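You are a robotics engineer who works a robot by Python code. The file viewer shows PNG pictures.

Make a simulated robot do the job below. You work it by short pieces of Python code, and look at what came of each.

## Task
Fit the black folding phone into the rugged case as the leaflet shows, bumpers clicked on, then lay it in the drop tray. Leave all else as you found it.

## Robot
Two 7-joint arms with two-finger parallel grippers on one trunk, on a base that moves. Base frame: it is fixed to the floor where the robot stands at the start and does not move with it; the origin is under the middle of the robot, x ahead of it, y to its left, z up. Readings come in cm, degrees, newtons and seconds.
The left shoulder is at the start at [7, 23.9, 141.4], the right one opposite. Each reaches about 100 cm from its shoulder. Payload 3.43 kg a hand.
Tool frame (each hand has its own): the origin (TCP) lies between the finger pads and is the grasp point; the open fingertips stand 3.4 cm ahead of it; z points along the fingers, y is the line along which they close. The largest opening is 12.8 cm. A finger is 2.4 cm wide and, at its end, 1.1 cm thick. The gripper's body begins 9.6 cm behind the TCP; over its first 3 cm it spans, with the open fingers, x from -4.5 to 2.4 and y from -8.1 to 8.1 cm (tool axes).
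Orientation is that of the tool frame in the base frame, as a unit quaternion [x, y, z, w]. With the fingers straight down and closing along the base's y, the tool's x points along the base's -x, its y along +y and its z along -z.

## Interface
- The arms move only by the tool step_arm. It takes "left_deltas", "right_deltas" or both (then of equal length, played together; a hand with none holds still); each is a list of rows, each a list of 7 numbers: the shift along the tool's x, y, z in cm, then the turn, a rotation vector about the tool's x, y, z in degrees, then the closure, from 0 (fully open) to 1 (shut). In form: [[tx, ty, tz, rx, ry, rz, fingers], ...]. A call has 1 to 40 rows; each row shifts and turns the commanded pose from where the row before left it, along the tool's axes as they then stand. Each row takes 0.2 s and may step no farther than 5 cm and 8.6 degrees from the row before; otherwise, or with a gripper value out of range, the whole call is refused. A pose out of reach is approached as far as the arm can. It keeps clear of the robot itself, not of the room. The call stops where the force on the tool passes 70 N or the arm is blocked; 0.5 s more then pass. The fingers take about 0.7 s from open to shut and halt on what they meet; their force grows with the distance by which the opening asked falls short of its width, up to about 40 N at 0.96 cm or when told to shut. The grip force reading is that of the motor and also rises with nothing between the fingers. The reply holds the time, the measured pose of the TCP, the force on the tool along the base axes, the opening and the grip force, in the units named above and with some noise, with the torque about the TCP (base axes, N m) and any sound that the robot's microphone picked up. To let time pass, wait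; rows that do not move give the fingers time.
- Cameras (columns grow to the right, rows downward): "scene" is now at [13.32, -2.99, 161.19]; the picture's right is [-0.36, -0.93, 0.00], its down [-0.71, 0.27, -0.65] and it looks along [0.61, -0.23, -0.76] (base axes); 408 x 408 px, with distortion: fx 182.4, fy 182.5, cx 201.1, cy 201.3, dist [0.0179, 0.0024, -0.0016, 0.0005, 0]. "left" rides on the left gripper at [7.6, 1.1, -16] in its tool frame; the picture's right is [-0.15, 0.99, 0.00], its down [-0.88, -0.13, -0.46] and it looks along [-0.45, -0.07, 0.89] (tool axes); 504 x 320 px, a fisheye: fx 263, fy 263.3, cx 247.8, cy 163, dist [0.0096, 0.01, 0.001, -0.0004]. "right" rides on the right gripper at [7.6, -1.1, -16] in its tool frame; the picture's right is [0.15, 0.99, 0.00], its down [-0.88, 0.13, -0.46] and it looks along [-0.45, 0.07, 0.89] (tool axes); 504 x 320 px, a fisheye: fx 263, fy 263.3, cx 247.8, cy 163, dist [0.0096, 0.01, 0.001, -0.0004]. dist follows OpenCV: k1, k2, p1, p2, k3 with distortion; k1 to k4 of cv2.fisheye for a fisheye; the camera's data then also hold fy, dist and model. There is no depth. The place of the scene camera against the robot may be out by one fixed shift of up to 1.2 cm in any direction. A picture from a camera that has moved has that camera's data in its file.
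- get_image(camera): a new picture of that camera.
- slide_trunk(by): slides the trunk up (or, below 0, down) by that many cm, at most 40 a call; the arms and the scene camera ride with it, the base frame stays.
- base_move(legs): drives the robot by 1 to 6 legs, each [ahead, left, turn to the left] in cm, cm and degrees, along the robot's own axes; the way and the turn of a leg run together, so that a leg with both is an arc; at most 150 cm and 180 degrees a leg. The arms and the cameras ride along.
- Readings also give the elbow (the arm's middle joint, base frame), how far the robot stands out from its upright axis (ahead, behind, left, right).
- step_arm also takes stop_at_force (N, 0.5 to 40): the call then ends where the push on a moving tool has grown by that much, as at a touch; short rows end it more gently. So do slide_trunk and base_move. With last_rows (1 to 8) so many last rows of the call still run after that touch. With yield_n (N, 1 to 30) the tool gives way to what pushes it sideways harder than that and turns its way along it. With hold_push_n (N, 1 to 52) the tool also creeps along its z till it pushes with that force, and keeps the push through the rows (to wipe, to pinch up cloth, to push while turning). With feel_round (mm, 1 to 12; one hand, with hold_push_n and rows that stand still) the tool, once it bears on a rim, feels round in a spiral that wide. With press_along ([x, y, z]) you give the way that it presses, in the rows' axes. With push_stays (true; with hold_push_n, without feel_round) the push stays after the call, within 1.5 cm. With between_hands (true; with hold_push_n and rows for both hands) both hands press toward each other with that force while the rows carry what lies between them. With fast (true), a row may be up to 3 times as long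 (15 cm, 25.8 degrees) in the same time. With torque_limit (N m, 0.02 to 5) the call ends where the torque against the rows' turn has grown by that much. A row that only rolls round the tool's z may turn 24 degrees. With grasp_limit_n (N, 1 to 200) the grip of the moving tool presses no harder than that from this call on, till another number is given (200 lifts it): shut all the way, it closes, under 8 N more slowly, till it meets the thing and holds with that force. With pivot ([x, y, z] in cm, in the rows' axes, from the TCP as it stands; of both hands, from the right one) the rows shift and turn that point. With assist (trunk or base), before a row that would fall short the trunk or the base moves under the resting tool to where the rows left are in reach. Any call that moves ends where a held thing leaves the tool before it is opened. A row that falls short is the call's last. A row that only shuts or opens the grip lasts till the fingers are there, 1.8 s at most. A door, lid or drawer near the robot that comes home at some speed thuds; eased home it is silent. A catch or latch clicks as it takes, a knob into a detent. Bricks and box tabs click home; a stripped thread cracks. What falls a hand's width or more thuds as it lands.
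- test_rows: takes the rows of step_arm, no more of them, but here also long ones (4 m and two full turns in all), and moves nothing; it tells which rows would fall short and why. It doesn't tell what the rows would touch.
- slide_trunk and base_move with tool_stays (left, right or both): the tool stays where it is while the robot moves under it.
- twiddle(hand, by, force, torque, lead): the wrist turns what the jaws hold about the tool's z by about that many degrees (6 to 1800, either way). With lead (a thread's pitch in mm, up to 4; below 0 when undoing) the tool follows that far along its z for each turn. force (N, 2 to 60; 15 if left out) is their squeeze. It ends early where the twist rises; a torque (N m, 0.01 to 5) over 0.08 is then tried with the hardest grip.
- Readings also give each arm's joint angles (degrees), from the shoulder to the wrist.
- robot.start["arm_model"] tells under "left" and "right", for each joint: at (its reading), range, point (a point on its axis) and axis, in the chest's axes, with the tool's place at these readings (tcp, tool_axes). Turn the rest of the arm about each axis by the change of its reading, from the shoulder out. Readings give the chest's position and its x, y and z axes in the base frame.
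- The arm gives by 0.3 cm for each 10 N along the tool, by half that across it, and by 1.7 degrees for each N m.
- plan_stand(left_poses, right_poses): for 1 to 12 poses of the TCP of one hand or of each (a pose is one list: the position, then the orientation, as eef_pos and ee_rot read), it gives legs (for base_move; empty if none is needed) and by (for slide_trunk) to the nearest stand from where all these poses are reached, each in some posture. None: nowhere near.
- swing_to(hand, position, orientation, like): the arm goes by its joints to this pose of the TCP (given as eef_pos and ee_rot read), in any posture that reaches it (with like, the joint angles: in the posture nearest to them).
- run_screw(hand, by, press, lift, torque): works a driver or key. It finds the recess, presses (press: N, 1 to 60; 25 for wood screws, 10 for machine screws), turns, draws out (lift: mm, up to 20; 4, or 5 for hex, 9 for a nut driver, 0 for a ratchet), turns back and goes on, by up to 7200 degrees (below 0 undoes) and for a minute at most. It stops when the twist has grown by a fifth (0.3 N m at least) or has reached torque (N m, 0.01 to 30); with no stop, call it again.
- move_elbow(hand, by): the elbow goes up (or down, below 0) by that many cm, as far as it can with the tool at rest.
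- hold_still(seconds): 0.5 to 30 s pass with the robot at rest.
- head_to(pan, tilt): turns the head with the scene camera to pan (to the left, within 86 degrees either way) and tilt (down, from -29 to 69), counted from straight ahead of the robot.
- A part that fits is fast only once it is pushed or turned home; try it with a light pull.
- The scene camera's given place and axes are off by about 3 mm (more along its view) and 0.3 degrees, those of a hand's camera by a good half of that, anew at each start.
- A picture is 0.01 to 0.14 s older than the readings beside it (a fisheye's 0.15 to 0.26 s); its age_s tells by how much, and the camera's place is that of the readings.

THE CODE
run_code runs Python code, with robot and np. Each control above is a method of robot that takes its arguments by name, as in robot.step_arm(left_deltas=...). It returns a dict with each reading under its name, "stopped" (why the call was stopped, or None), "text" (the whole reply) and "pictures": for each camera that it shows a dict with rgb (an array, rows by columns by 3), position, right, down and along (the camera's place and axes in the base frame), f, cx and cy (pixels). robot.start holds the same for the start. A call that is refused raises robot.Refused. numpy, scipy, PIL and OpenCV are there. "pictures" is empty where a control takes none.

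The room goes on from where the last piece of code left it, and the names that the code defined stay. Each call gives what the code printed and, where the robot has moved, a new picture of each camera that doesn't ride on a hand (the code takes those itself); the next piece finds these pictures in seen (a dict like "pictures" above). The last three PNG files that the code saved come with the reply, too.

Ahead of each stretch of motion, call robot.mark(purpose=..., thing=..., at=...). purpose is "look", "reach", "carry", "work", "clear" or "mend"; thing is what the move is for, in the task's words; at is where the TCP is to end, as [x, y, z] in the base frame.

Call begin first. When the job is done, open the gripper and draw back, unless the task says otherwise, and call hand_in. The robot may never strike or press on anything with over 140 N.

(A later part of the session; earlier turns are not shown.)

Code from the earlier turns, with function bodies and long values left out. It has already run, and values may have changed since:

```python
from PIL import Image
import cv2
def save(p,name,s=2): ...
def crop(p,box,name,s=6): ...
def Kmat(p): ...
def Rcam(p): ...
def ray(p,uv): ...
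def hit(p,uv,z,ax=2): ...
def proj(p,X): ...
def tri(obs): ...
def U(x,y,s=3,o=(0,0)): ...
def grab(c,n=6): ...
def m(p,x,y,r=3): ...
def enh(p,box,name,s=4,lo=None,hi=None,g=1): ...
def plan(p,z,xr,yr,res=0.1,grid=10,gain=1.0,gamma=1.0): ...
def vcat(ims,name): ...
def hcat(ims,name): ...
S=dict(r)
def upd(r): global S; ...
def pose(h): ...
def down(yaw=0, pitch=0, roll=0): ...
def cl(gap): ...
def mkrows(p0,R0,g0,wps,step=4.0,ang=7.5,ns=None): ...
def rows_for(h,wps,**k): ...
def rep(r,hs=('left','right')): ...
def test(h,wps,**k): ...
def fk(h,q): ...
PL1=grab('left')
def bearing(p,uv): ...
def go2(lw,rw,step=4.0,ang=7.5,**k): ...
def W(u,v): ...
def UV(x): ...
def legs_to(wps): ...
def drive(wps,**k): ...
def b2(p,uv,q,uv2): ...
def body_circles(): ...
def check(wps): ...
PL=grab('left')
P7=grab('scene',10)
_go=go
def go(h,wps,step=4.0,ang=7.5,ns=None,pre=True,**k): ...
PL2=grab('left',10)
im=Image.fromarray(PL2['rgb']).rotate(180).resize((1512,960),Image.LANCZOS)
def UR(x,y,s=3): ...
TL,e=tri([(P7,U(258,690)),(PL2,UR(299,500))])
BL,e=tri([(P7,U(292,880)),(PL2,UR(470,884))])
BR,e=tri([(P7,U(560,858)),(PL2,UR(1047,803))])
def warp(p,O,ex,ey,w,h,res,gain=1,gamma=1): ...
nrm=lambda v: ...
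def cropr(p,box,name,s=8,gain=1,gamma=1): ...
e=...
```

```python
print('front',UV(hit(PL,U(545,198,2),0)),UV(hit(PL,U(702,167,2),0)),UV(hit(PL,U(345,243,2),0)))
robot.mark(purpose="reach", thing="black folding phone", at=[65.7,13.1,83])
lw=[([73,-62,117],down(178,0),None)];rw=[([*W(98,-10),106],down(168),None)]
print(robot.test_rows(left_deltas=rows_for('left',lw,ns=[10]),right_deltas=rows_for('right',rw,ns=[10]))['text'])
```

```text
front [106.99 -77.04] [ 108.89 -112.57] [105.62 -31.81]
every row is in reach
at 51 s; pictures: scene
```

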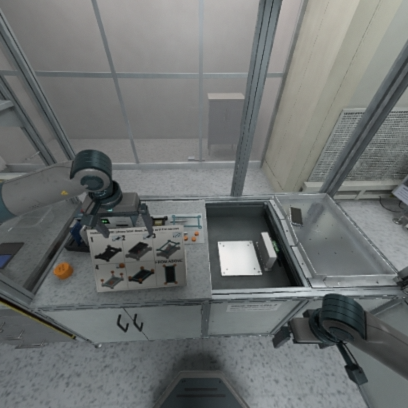

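```python
r=go2(lw,rw)
PL3=grab('left',10);PR3=grab('right',6)
cropr(PL3,(0,0,504,320),'l.png',3)
plan(PL3,82,(48,92),(-84,-36),0.045,grid=5,gain=1.2,gamma=.7).save('a.png')
cropr(PR3,(0,0,504,320),'r.png',2)
```

```text
t 54.5 stopped: None
left [72.72, -61.97, 116.89] yaw,roll,pitch [178.4   0.   -0. ] F [0.0, -1.0, -0.4] T [0.01, -0.01, -0.04] gap 12.81 0.0 elbow [97.2, -85.68, 137.03] q [82.4, 18.8, -75.0, 63.2, -102.2, 97.6, -131.7]
right [96.67, -19.47, 105.88] yaw,roll,pitch [168.07  -0.23   0.02] F [0.4, 0.1, -0.2] T [-0.01, -0.01, -0.02] gap 12.82 0.0 elbow [124.09, -0.27, 123.85] q [52.1, 47.2, -54.2, 106.0, 67.2, -102.1, 53.0]
  >> left joints allow a turn about the tool's z of: [40.0, -310.0]
  >> right joints allow a turn about the tool's z of: [120.0, -230.0]
at 54 s; pictures: scene, l.png, a.png, r.png
```

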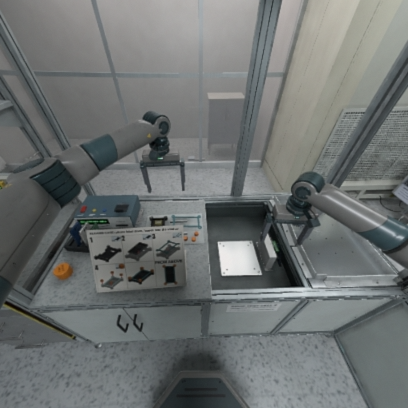

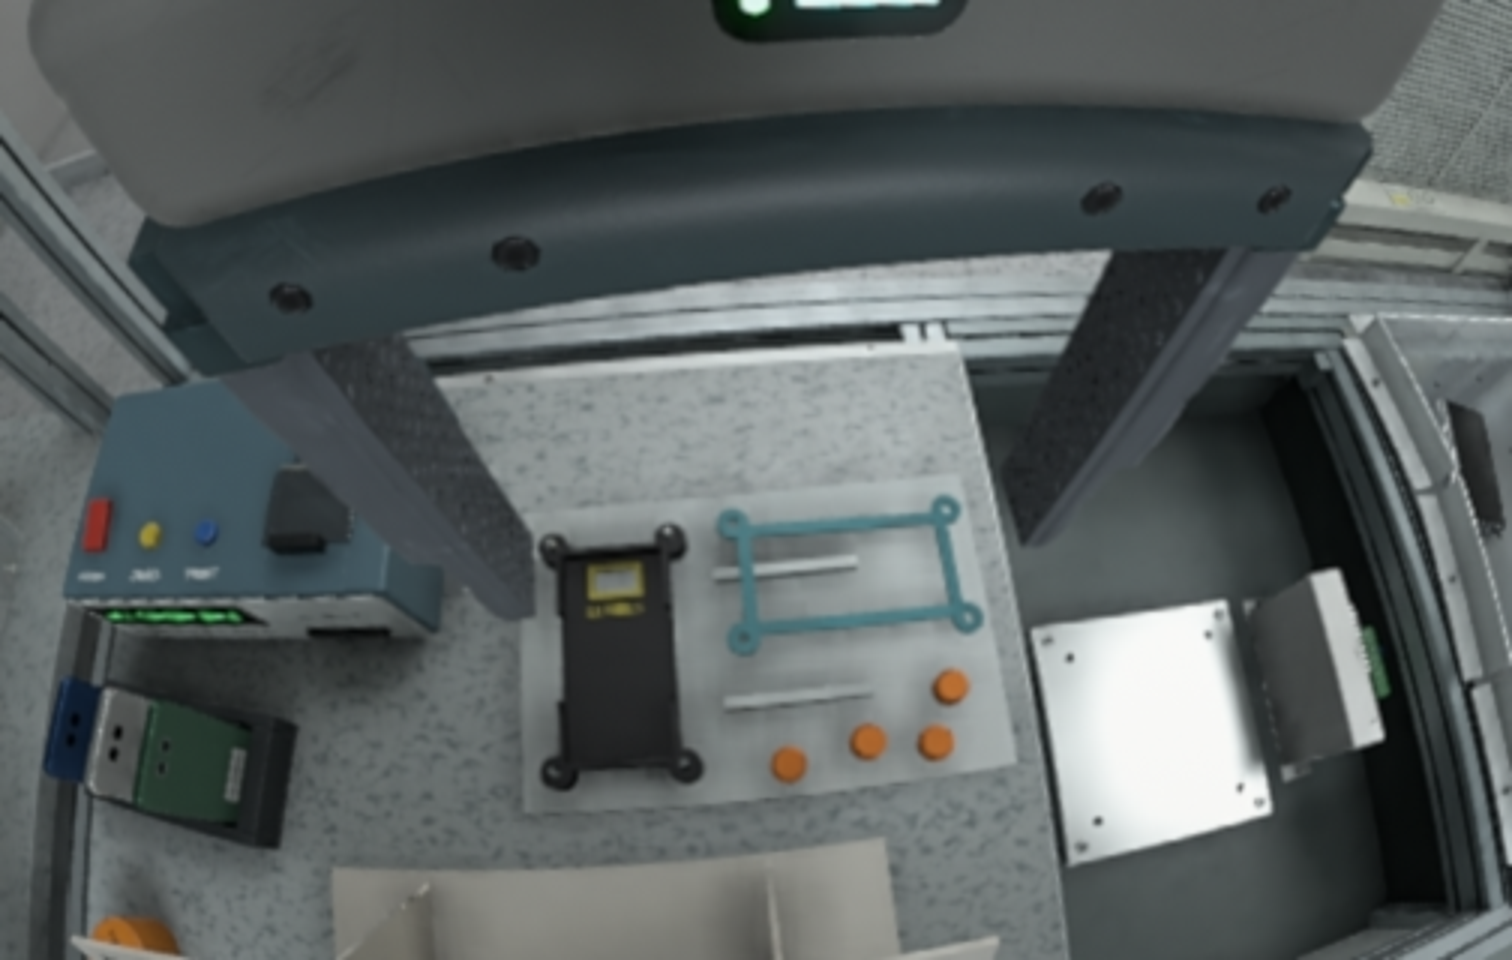

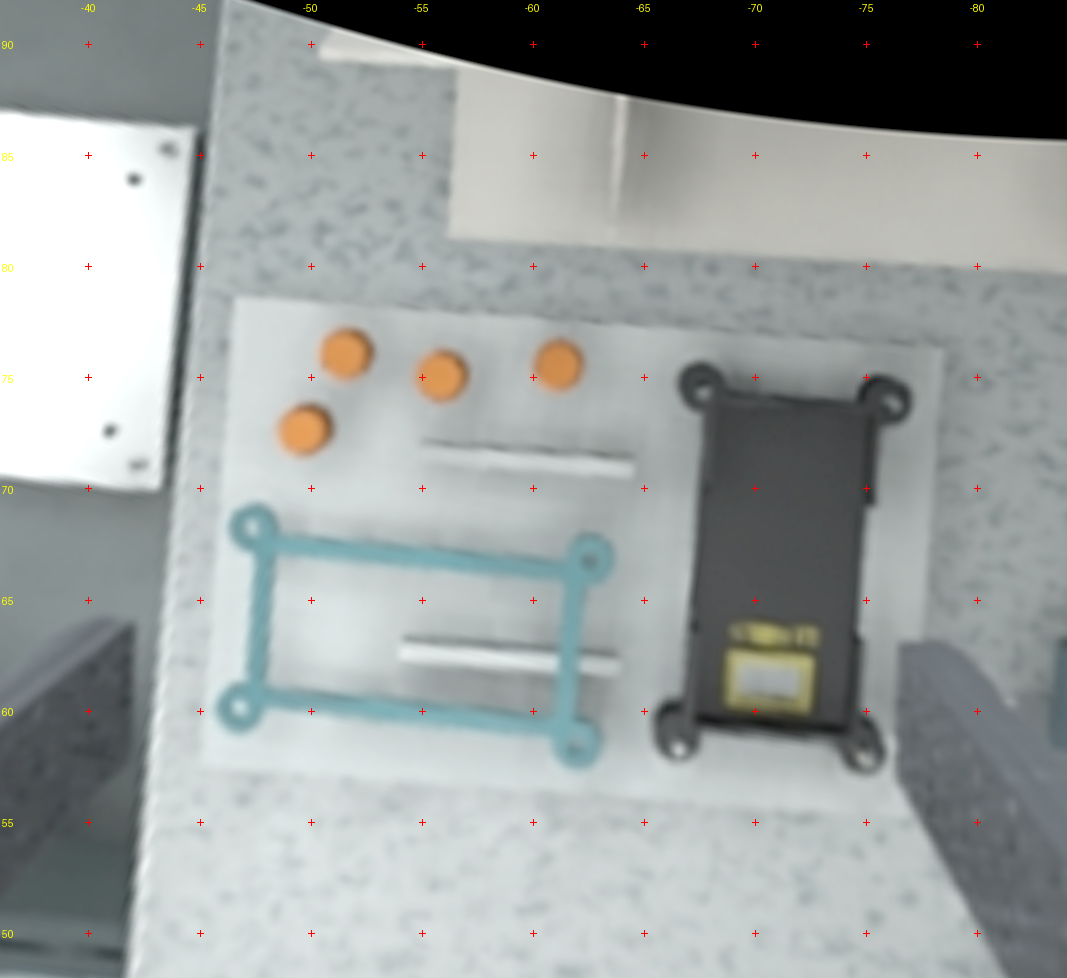

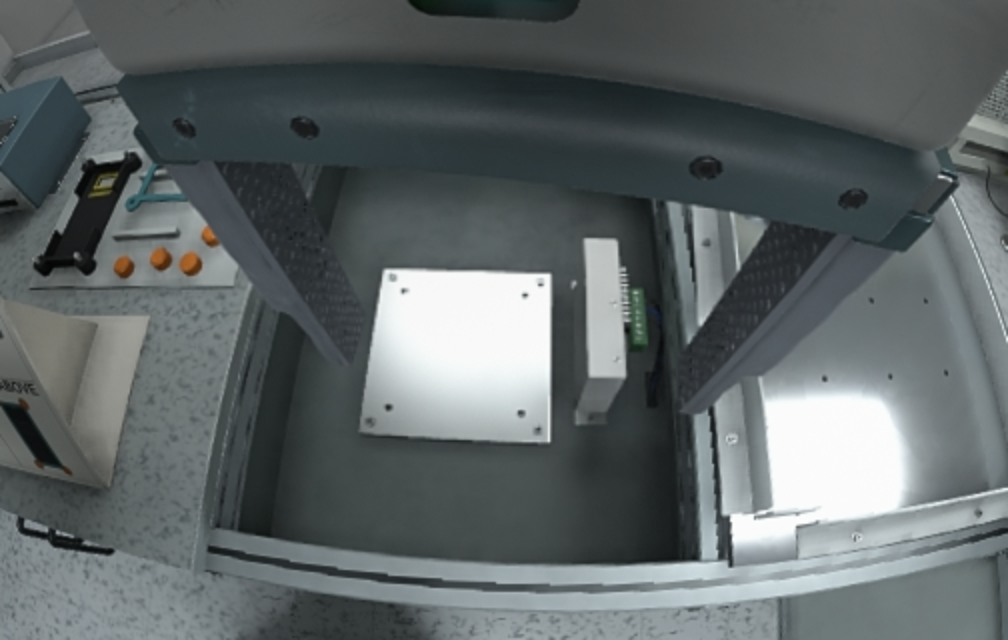

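```python
cropr(PR3,(0,65,130,170),'a.png',10,1.2,.7)
cropr(PL3,(165,150,345,280),'b.png',8,1.2,.7)
for n,o in dict(leafbase=[(PR3,UR(149,316,2)),(PL3,UR(885,838))],mat=[(PR3,UR(236,286,2)),(PL3,UR(1017,763))],mat2=[(PR3,UR(30,288,2)),(PL3,UR(525,812))],b1=[(PR3,UR(124,266,2)),(PL3,UR(789,764))],b2=[(PR3,UR(161,258,2)),(PL3,UR(868,741))],b3=[(PR3,UR(191,264,2)),(PL3,UR(936,742))],TR=[(P7,U(550,677)),(PL3,UR(999,939))],TL=[(PL2,UR(299,500)),(PL3,UR(73,938))],ph=[(PL3,UR(1474,462)),(P7,U(888,648))]).items():
    X,e=tri(o);print(n,X,UV(X),np.array(e))
```

```text
leafbase [ 81.46 -55.91  80.88] [ 86.61 -47.54] [0.06 0.04]
mat [ 78.56 -45.96  80.41] [ 82.74 -37.93] [0.45 0.47]
mat2 [ 76.13 -78.73  80.61] [ 83.57 -70.78] [0.27 0.36]
b1 [ 75.47 -61.03  81.69] [ 81.16 -53.24] [0.31 0.39]
b2 [ 74.98 -55.78  81.67] [ 80.15 -48.05] [0.25 0.3 ]
b3 [ 76.04 -51.44  81.56] [ 80.77 -43.63] [0.09 0.07]
TR [ 85.52 -56.5  104.76] [ 90.71 -47.72] [0.84 3.35]
TL [ 83.2  -93.95 105.01] [ 92.12 -85.22] [0.51 0.54]
ph [66.09 11.34 80.97] [64.63 17.85] [0.88 0.44]
at 54 s; pictures: a.png, b.png
```

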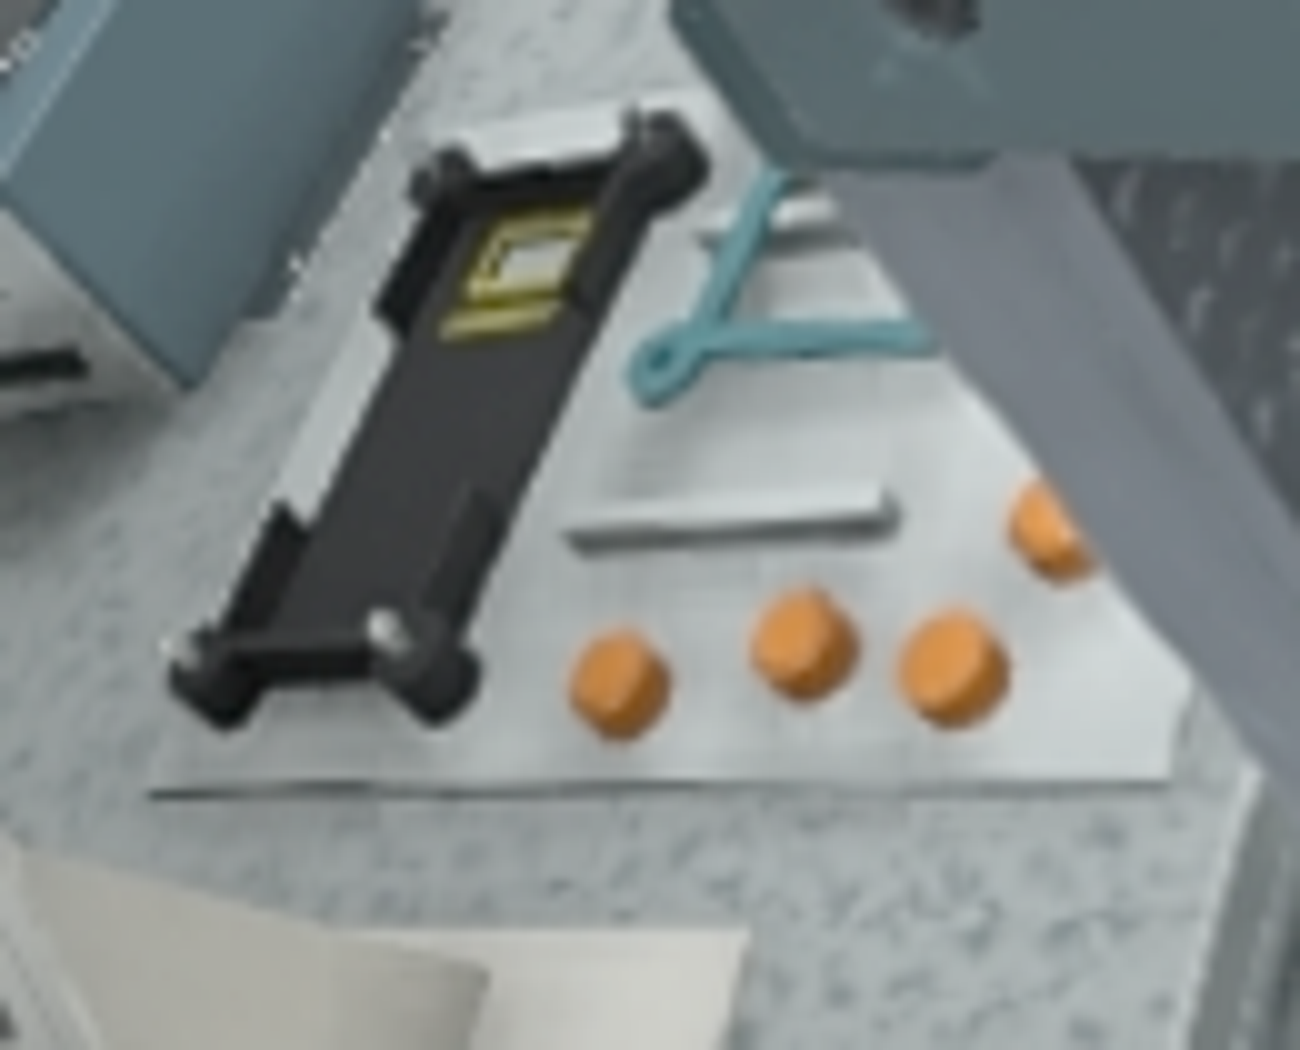

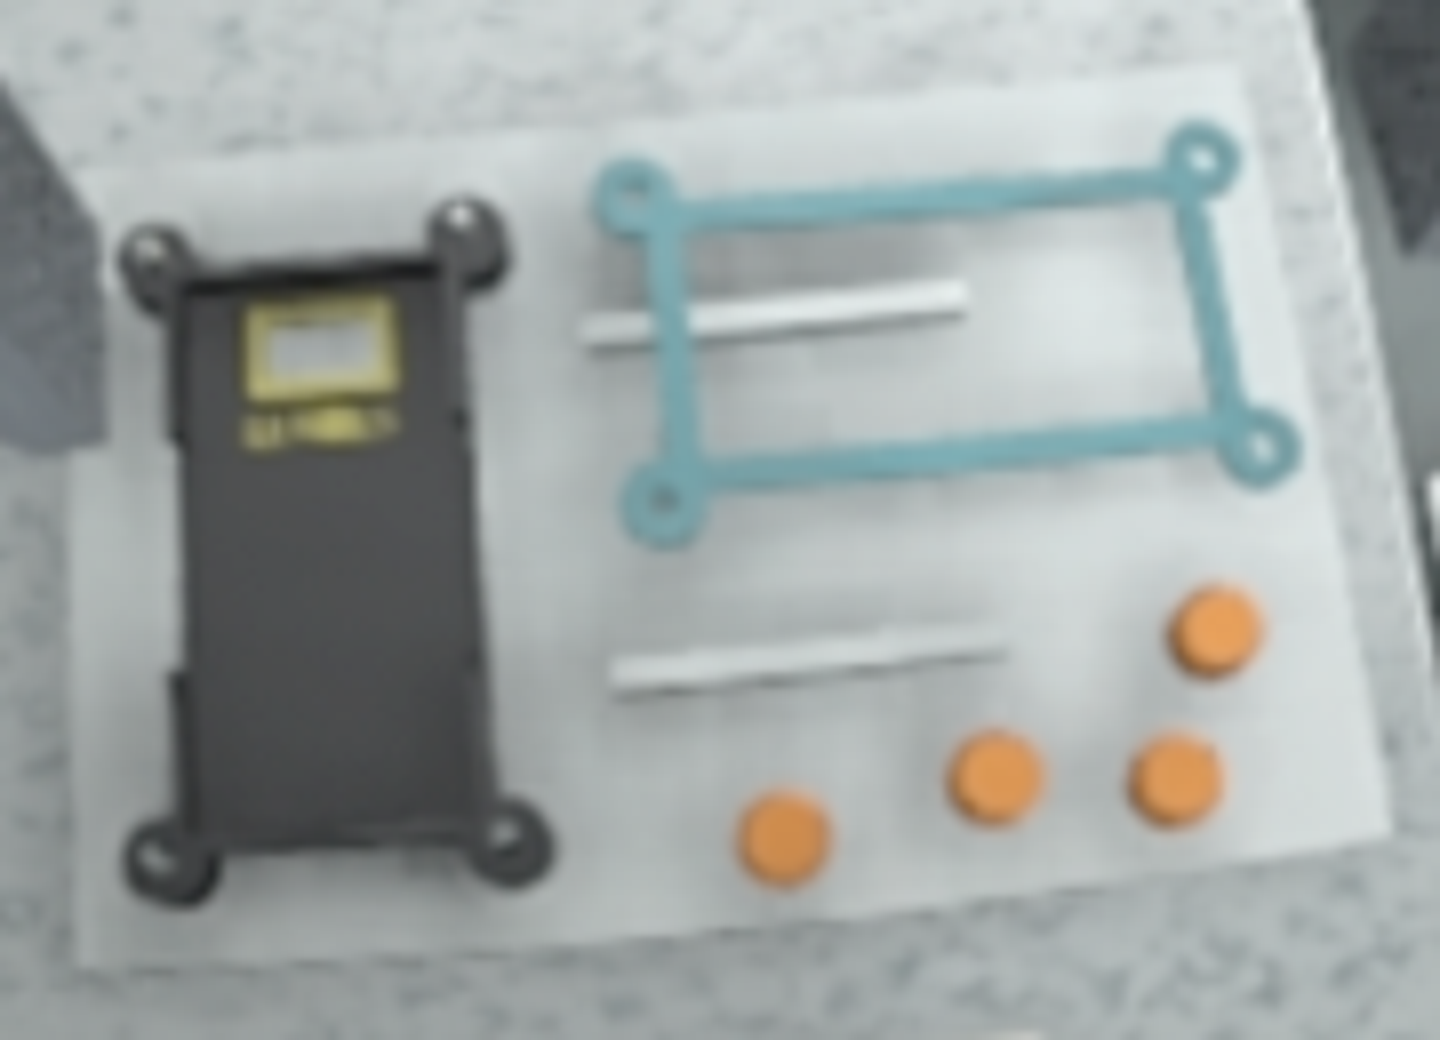

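```python
for q4 in (2,10,20,30,40,50,60):
    q=list(S['right_joint angles']);q[3]=q4;p=fk('right',q)[2];print(q4,np.linalg.norm(p[5]-p[1]).round(1),end='; ')
r=drive([(141,-18,-180)])
r=upd(robot.slide_trunk(by=-14));rep(r);print(r['chest position'])
PR4=grab('right',6);PL4=grab('left',10)
cropr(PR4,(0,0,504,320),'r.png',2)
cropr(PL4,(0,0,504,320),'l.png',2)
```

```text
2 76.6; 10 76.8; 20 76.5; 30 75.6; 40 74.2; 50 72.2; 60 69.7; legs [[ 14.25 -24.14   1.7 ]]
t 56.6 stopped: None
base [138.43, -31.78, 174.4] uv [140.9  -17.87] 180.1 [81.0, 29.9, 43.5, 62.0]
t 59.1 stopped: None
left [61.72, -38.64, 102.94] yaw,roll,pitch [-179.89    0.     -0.23] F [-0.4, -0.6, 0.7] T [0.0, 0.0, 0.01] gap 12.81 0.0 elbow [87.0, -61.72, 122.96] q [82.4, 19.0, -74.9, 63.3, -102.2, 97.7, -131.8]
right [84.27, 4.71, 91.91] yaw,roll,pitch [169.79  -0.22   0.13] F [0.4, 0.2, -0.1] T [0.01, -0.03, -0.02] gap 12.82 0.1 elbow [110.91, 24.84, 110.0] q [52.2, 47.0, -54.2, 106.0, 67.2, -102.1, 53.1]
[137.82, -31.37, 127.63]
at 59 s; pictures: scene, r.png, l.png
```

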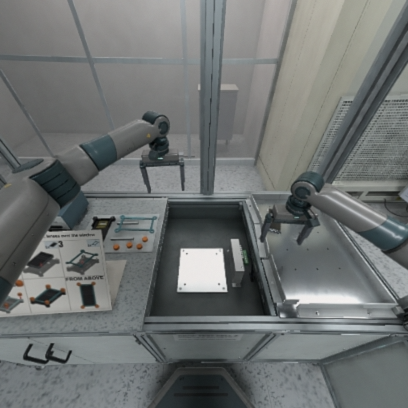

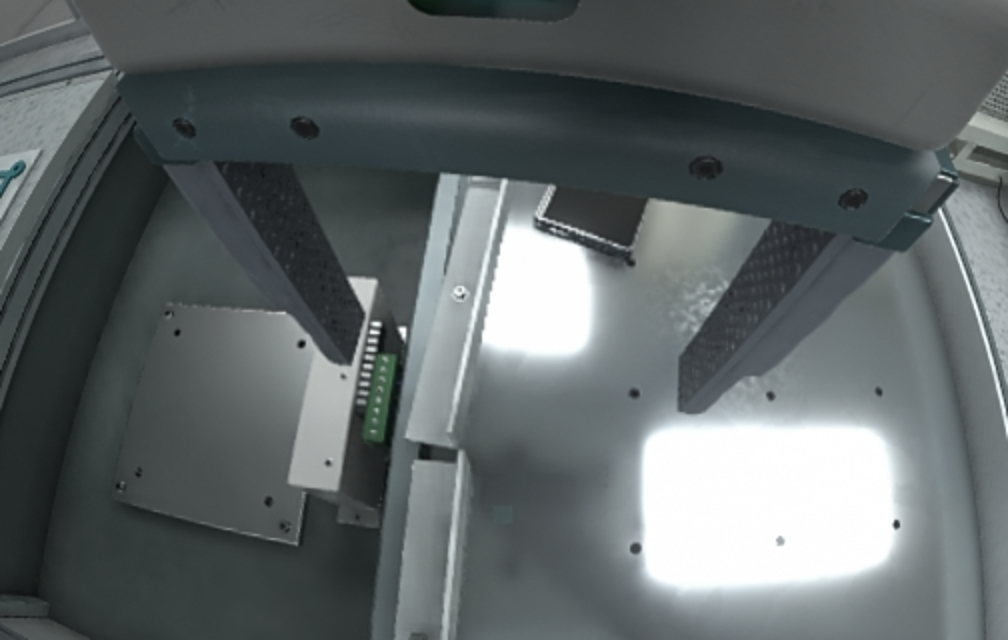

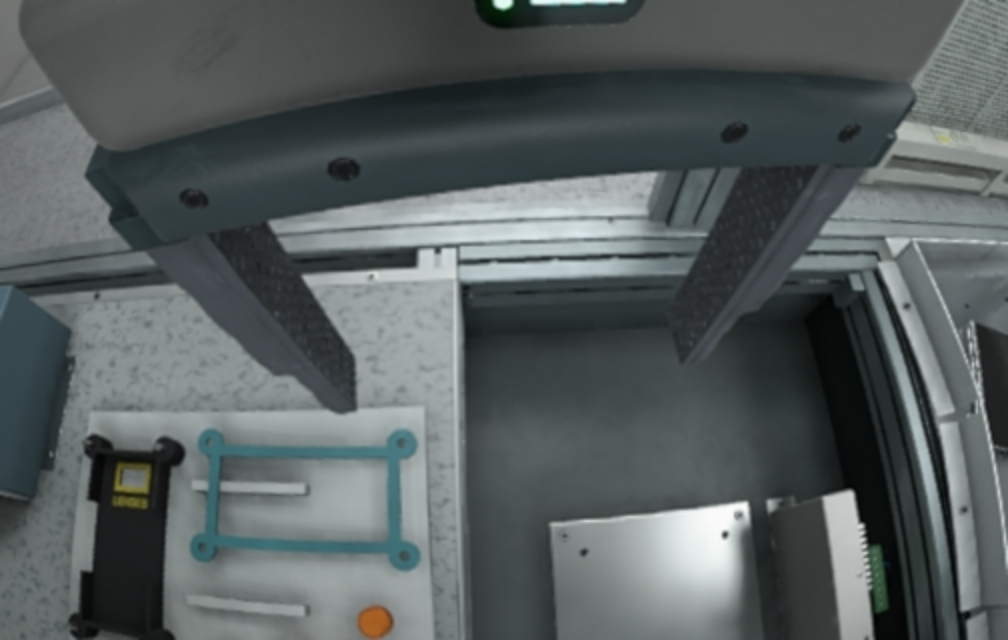

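```python
r=go('right',[([68,11.8,90.5],down(159),cl(10.5))])
PR5=grab('right',12)
cropr(PR5,(0,0,504,320),'r.png',3)
cropr(PR5,(190,85,330,260),'a.png',6,1.5,.6)
cropr(PR4,(255,85,335,140),'b.png',12,1.5,.6)
```

```text
t 60.7 stopped: None
right [67.87, 12.01, 90.56] yaw,roll,pitch [159.27   0.01  -0.58] F [-0.4, 0.1, -0.8] T [0.05, -0.01, 0.02] gap 10.51 0.1 elbow [101.82, 17.01, 112.77] q [63.9, 32.7, -54.7, 60.7, 61.2, -96.0, 34.8]
  >> right joints allow a turn about the tool's z of: [190.0, -210.0]
at 61 s; pictures: scene, r.png, a.png, b.png
```

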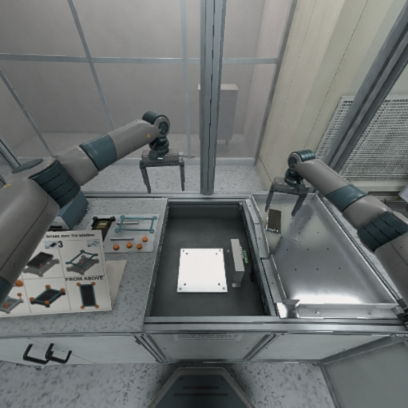

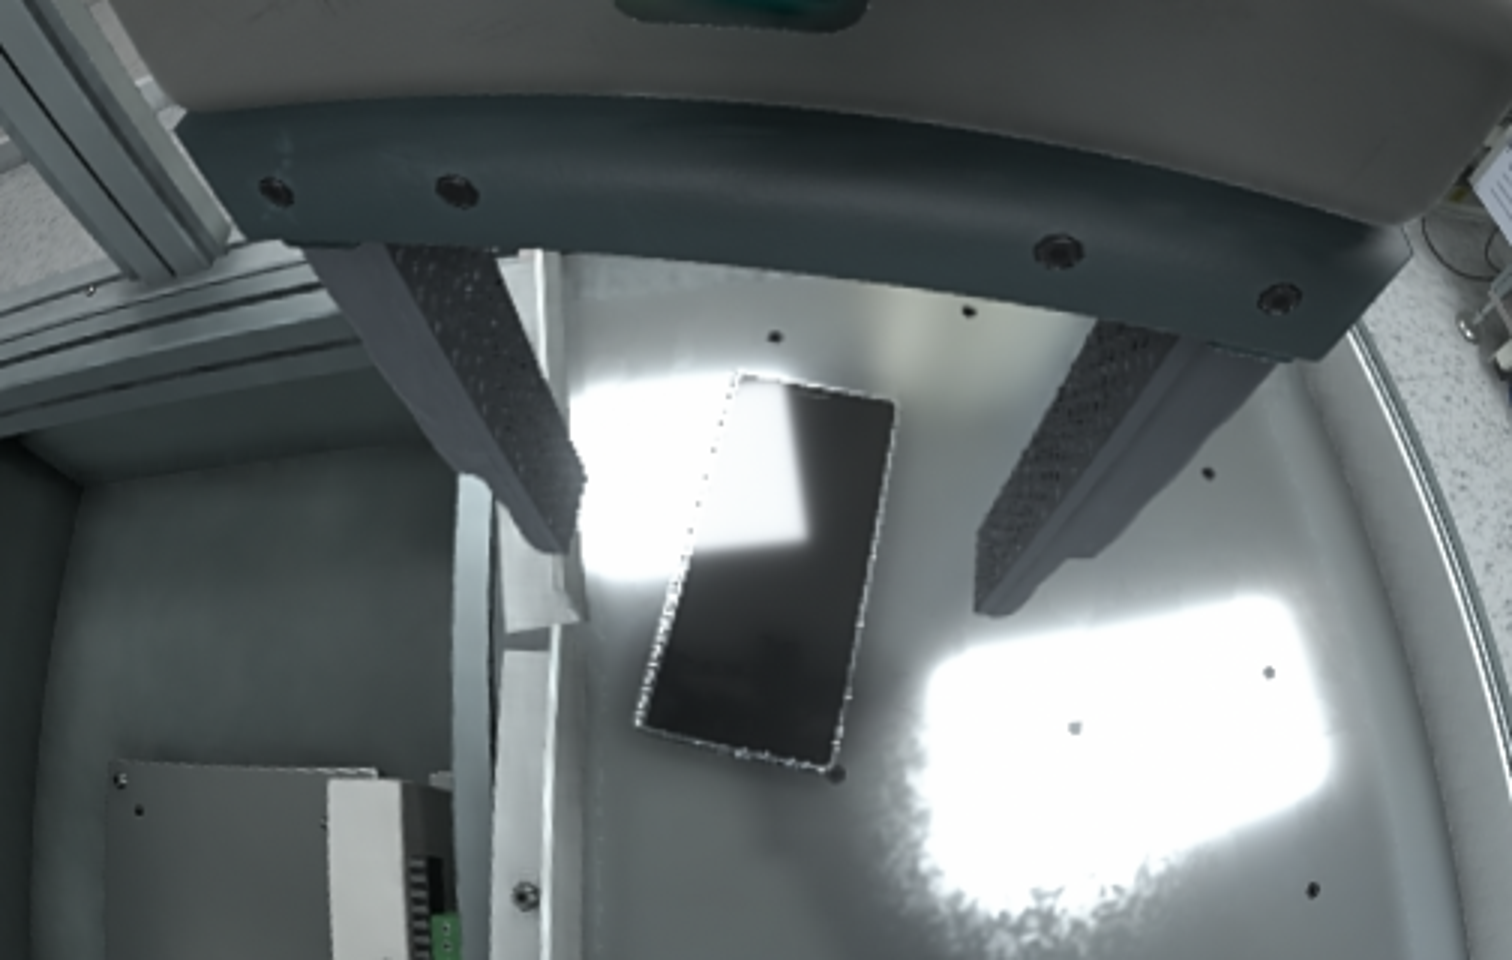

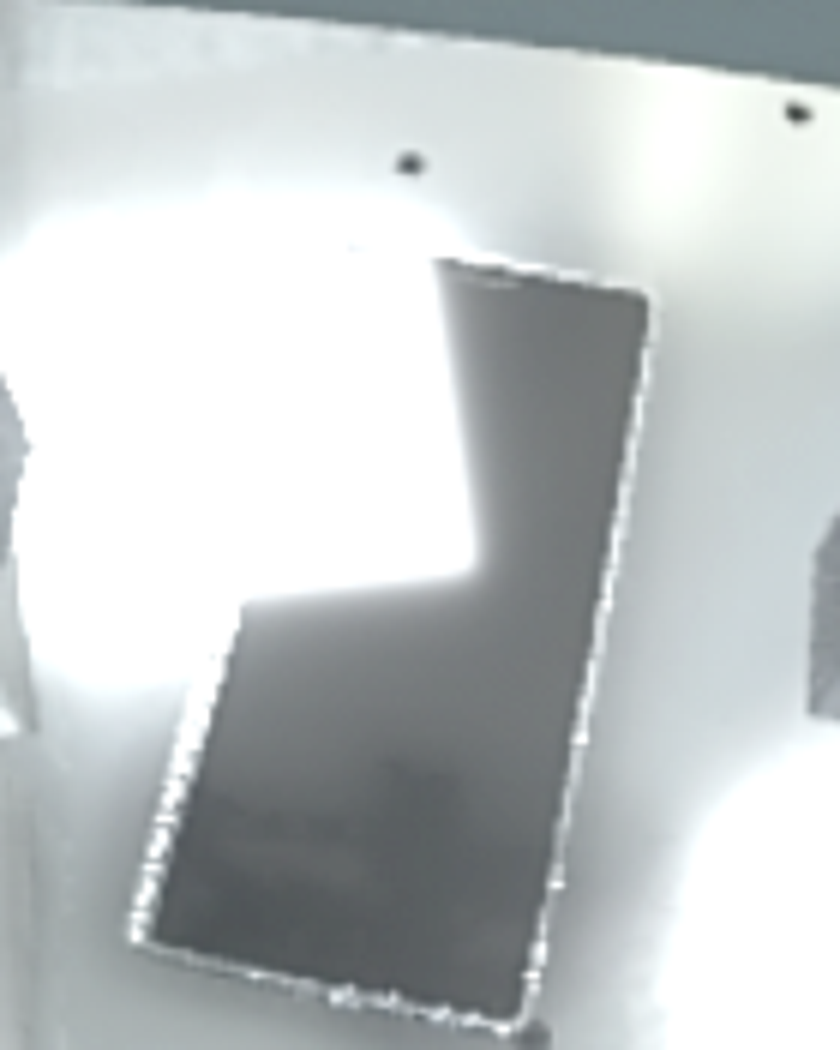

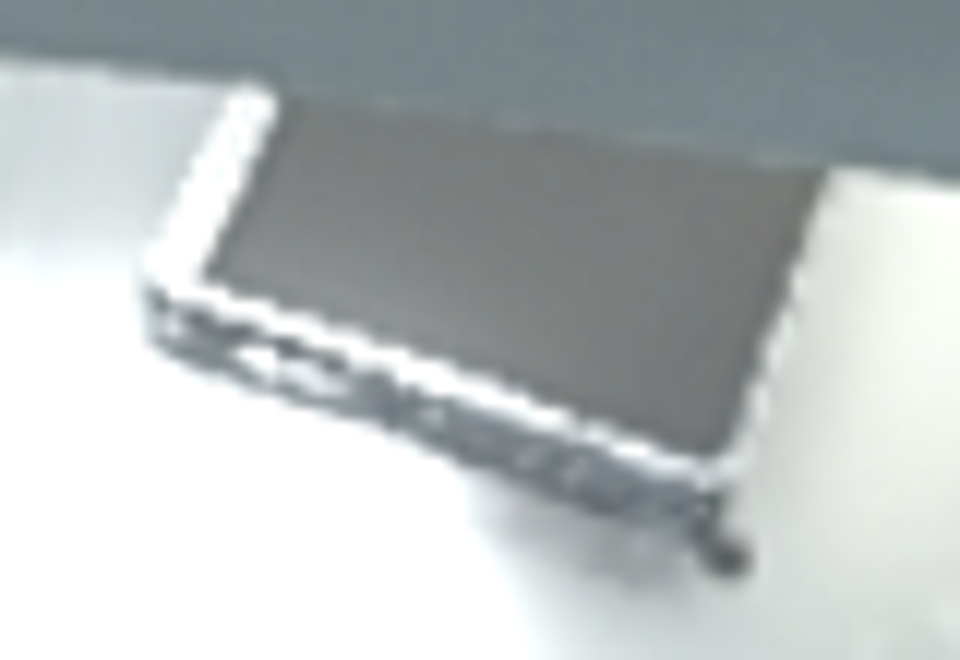

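```python
def URc(x,y,s,box): return (503-((x+.5)/s-.5+box[0]),319-((y+.5)/s-.5+box[1]))
def blob(p,uv,r=4,dark=True):
    x,y=int(round(uv[0])),int(round(uv[1]));a=p['rgb'][y-r:y+r+1,x-r:x+r+1].astype(float).mean(2)
    w=(np.median(a)-a) if dark else (a-np.median(a));w=np.clip(w-0.3*w.max(),0,None)
    yy,xx=np.mgrid[y-r:y+r+1,x-r:x+r+1];return (float((w*xx).sum()/w.sum()),float((w*yy).sum()/w.sum()))
for n,o in dict(hole=[(PR4,URc(722,558,12,(255,85))),(PR5,UR(836,774))],cR=[(PR4,URc(722,460,12,(255,85))),(PR5,URc(521,1025,6,(190,85)))],cL=[(PR4,URc(198,280,12,(255,85))),(PR5,URc(151,940,6,(190,85)))],gapc=[(PR4,UR(412,461,2)),(PR5,UR(504,650))],screw=[(PR4,UR(460,293,2)),(PR5,UR(525,896))],
   h2=[(PR5,blob(PR5,UR(968,311))),(PL1,blob(PL1,U(527,392,2)))],h1=[(PR5,blob(PR5,UR(775,336))),(PL1,blob(PL1,U(422,410,2)))]).items():
    X,e=tri(o);print(n,X,np.array(e))
plan(PR5,80.8,(54,78),(0,24),0.024,grid=2,gain=1,gamma=.8).save('a.png')
plan(PR4,80.8,(54,78),(0,24),0.024,grid=2,gain=1,gamma=.8).save('b.png')
```

```text
hole [73.61 13.03 78.87] [0.06 0.08]
cR [73.44 12.72 80.56] [0.12 0.16]
cL [70.81  7.16 80.42] [0.85 1.11]
gapc [ 94.49  17.77 151.27] [754.94 426.06]
screw [75.9   1.78 79.47] [0.62 0.73]
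h2 [55.95 23.34 79.44] [2.46 2.09]
h1 [55.58 14.62 79.39] [2.01 1.58]
at 61 s; pictures: a.png, b.png
```

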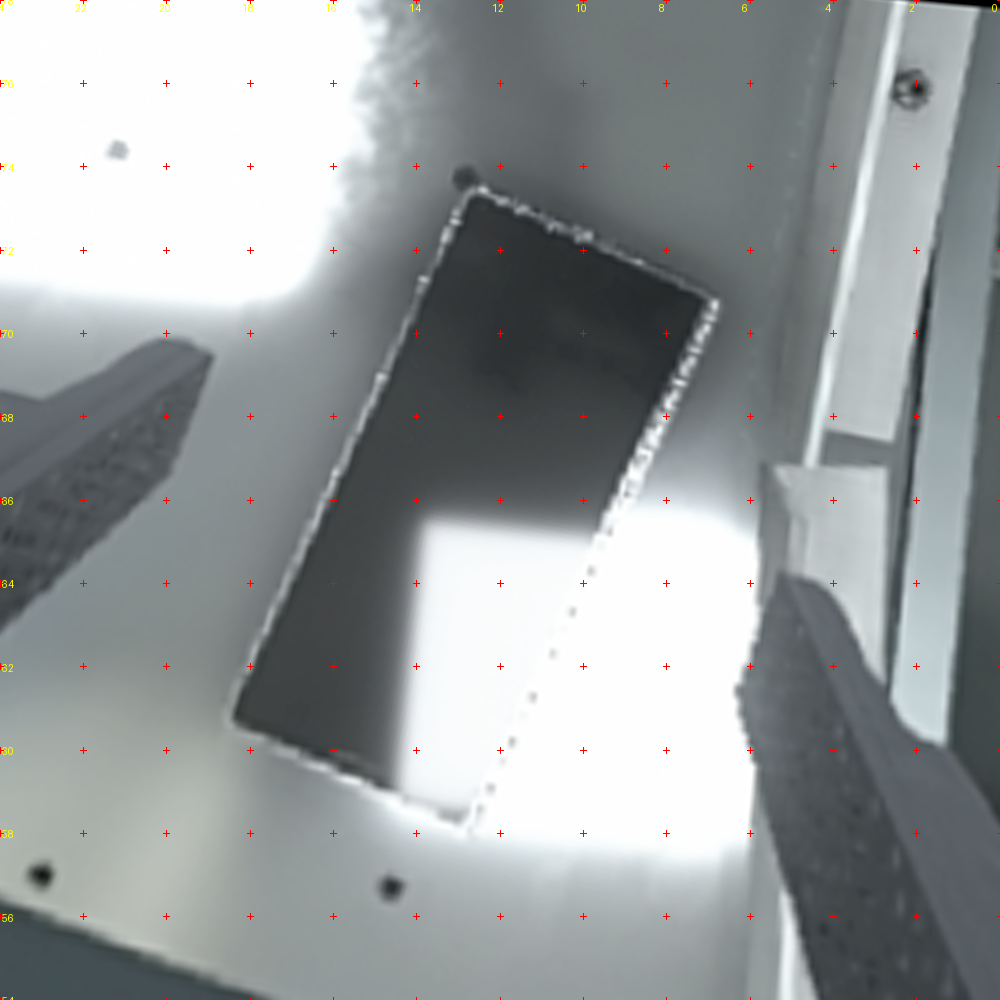

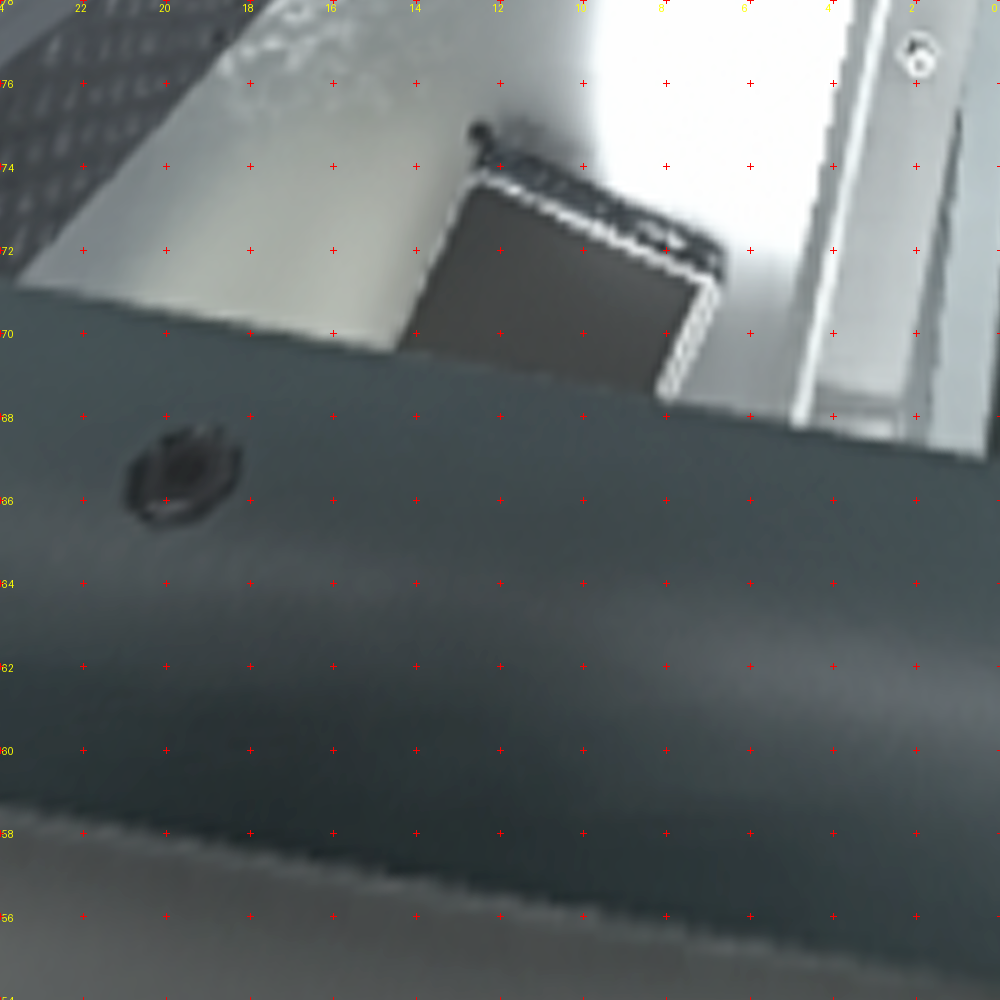

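```python
robot.mark(purpose="reach", thing="black folding phone", at=[65.65,12.68,82.7])
r=go('right',[([65.7,12.66,86.0],down(155.3),cl(8.4)),([65.65,12.68,84.2],None,None)],step=2.5)
PR6=grab('right',8)
plan(PR6,80.4,(54,78),(0,24),0.024,grid=2,gain=1,gamma=.8).save('a.png')
cropr(PR6,(0,0,504,320),'r.png',3)
```

```text
t 62.7 stopped: None
right [65.73, 12.37, 84.16] yaw,roll,pitch [155.18   0.1    0.45] F [0.1, -0.2, 0.3] T [0.0, -0.02, -0.03] gap 8.4 0.2 elbow [100.27, 13.73, 111.15] q [62.4, 27.6, -55.0, 47.6, 57.7, -87.6, 32.1]
  >> right joints allow a turn about the tool's z of: [150.0, -200.0]
at 63 s; pictures: scene, a.png, r.png
```

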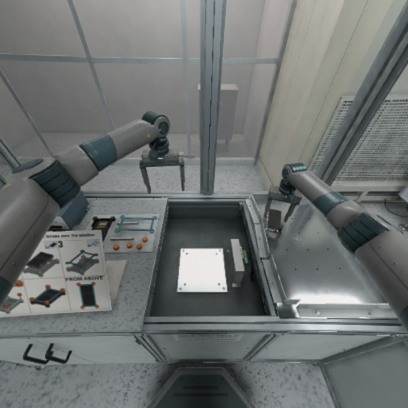

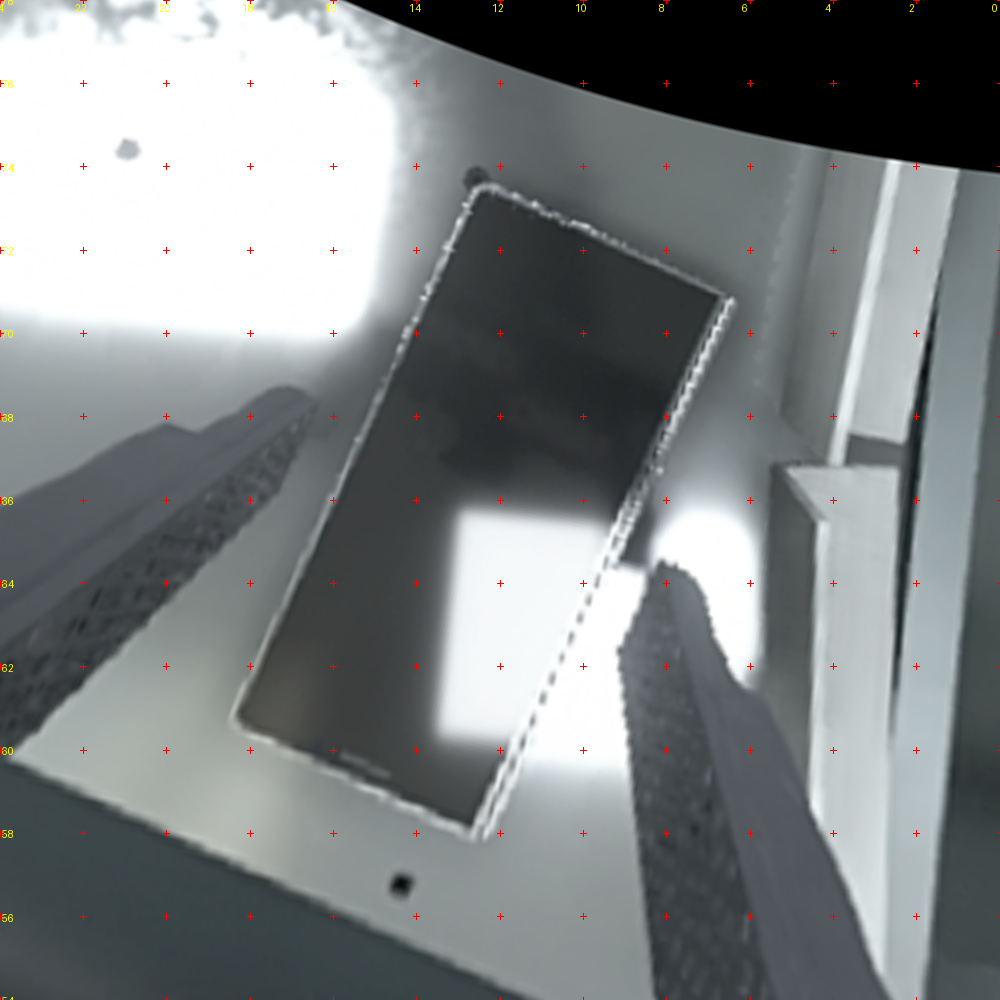

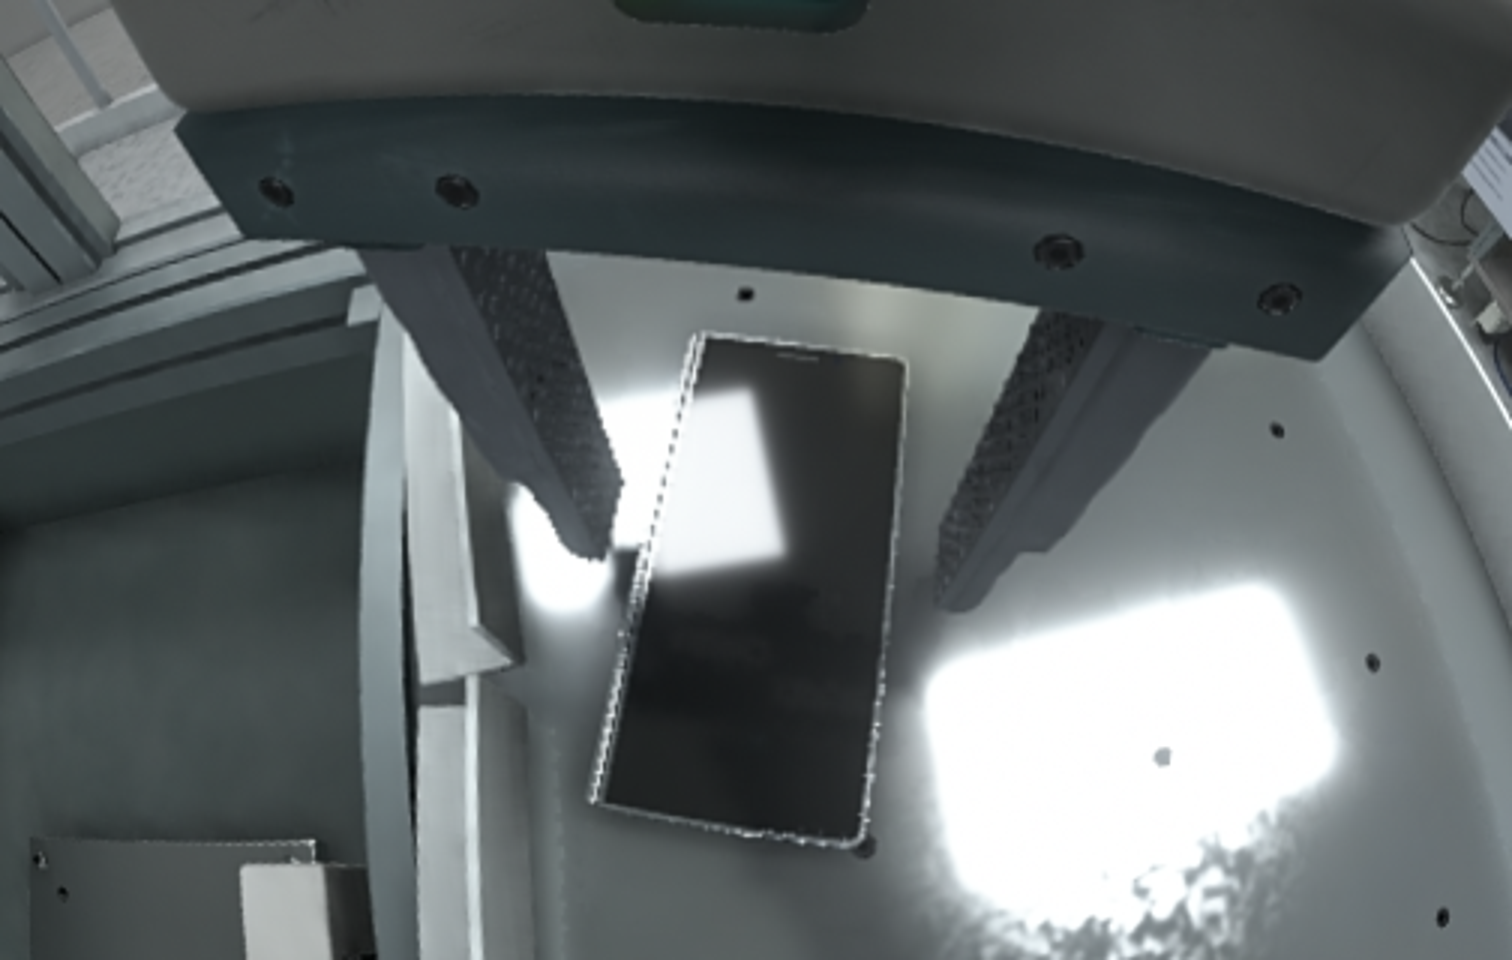

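```python
r=go('right',[([65.85,12.15,82.7],down(155.2),None)],step=0.8,stop_at_force=5)
r=go('right',[(None,None,1.0)],pre=False,grasp_limit_n=30)
PR7=grab('right',4);GR_PHONE=pose('right')
robot.mark(purpose="carry", thing="black folding phone", at=[66.5,-71.2,84.6])
if 6<r['right_finger_gap']<7.2:
    r=go('right',[([66.2,12,87],None,None),([68,8,93],down(160),None)],step=2.5)
PR8=grab('right',10)
cropr(PR8,(0,0,504,320),'r.png',3)
```

```text
t 63.9 stopped: None
right [65.86, 12.26, 82.69] yaw,roll,pitch [155.18  -0.38  -0.15] F [1.0, 0.1, -0.3] T [0.0, -0.02, 0.01] gap 8.4 0.0 elbow [99.7, 13.22, 110.75] q [61.8, 26.5, -55.1, 45.4, 57.4, -86.5, 31.2]
  >> right joints allow a turn about the tool's z of: [150.0, -200.0]
t 64.9 stopped: None
right [65.84, 12.25, 82.69] yaw,roll,pitch [155.29  -0.22   0.05] F [-0.4, 0.3, 0.6] T [0.02, 0.01, 0.03] gap 6.75 29.1 elbow [99.87, 13.33, 110.79] q [61.8, 26.6, -55.0, 45.5, 57.4, -86.4, 31.3]
  >> left_mean force: [0.2, -0.28, 0.1]
  >> right_mean force: [-0.24, 0.1, 0.42]
  >> right joints allow a turn about the tool's z of: [150.0, -200.0]
t 66.5 stopped: None
right [68.17, 7.91, 92.96] yaw,roll,pitch [159.49   0.36   0.05] F [-0.6, -0.3, -1.9] T [0.01, 0.0, 0.01] gap 6.76 29.4 elbow [101.01, 16.72, 113.25] q [64.6, 32.1, -54.9, 66.8, 62.0, -98.9, 40.5]
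  >> right joints allow a turn about the tool's z of: [150.0, -210.0]
at 66 s; pictures: scene, r.png
```

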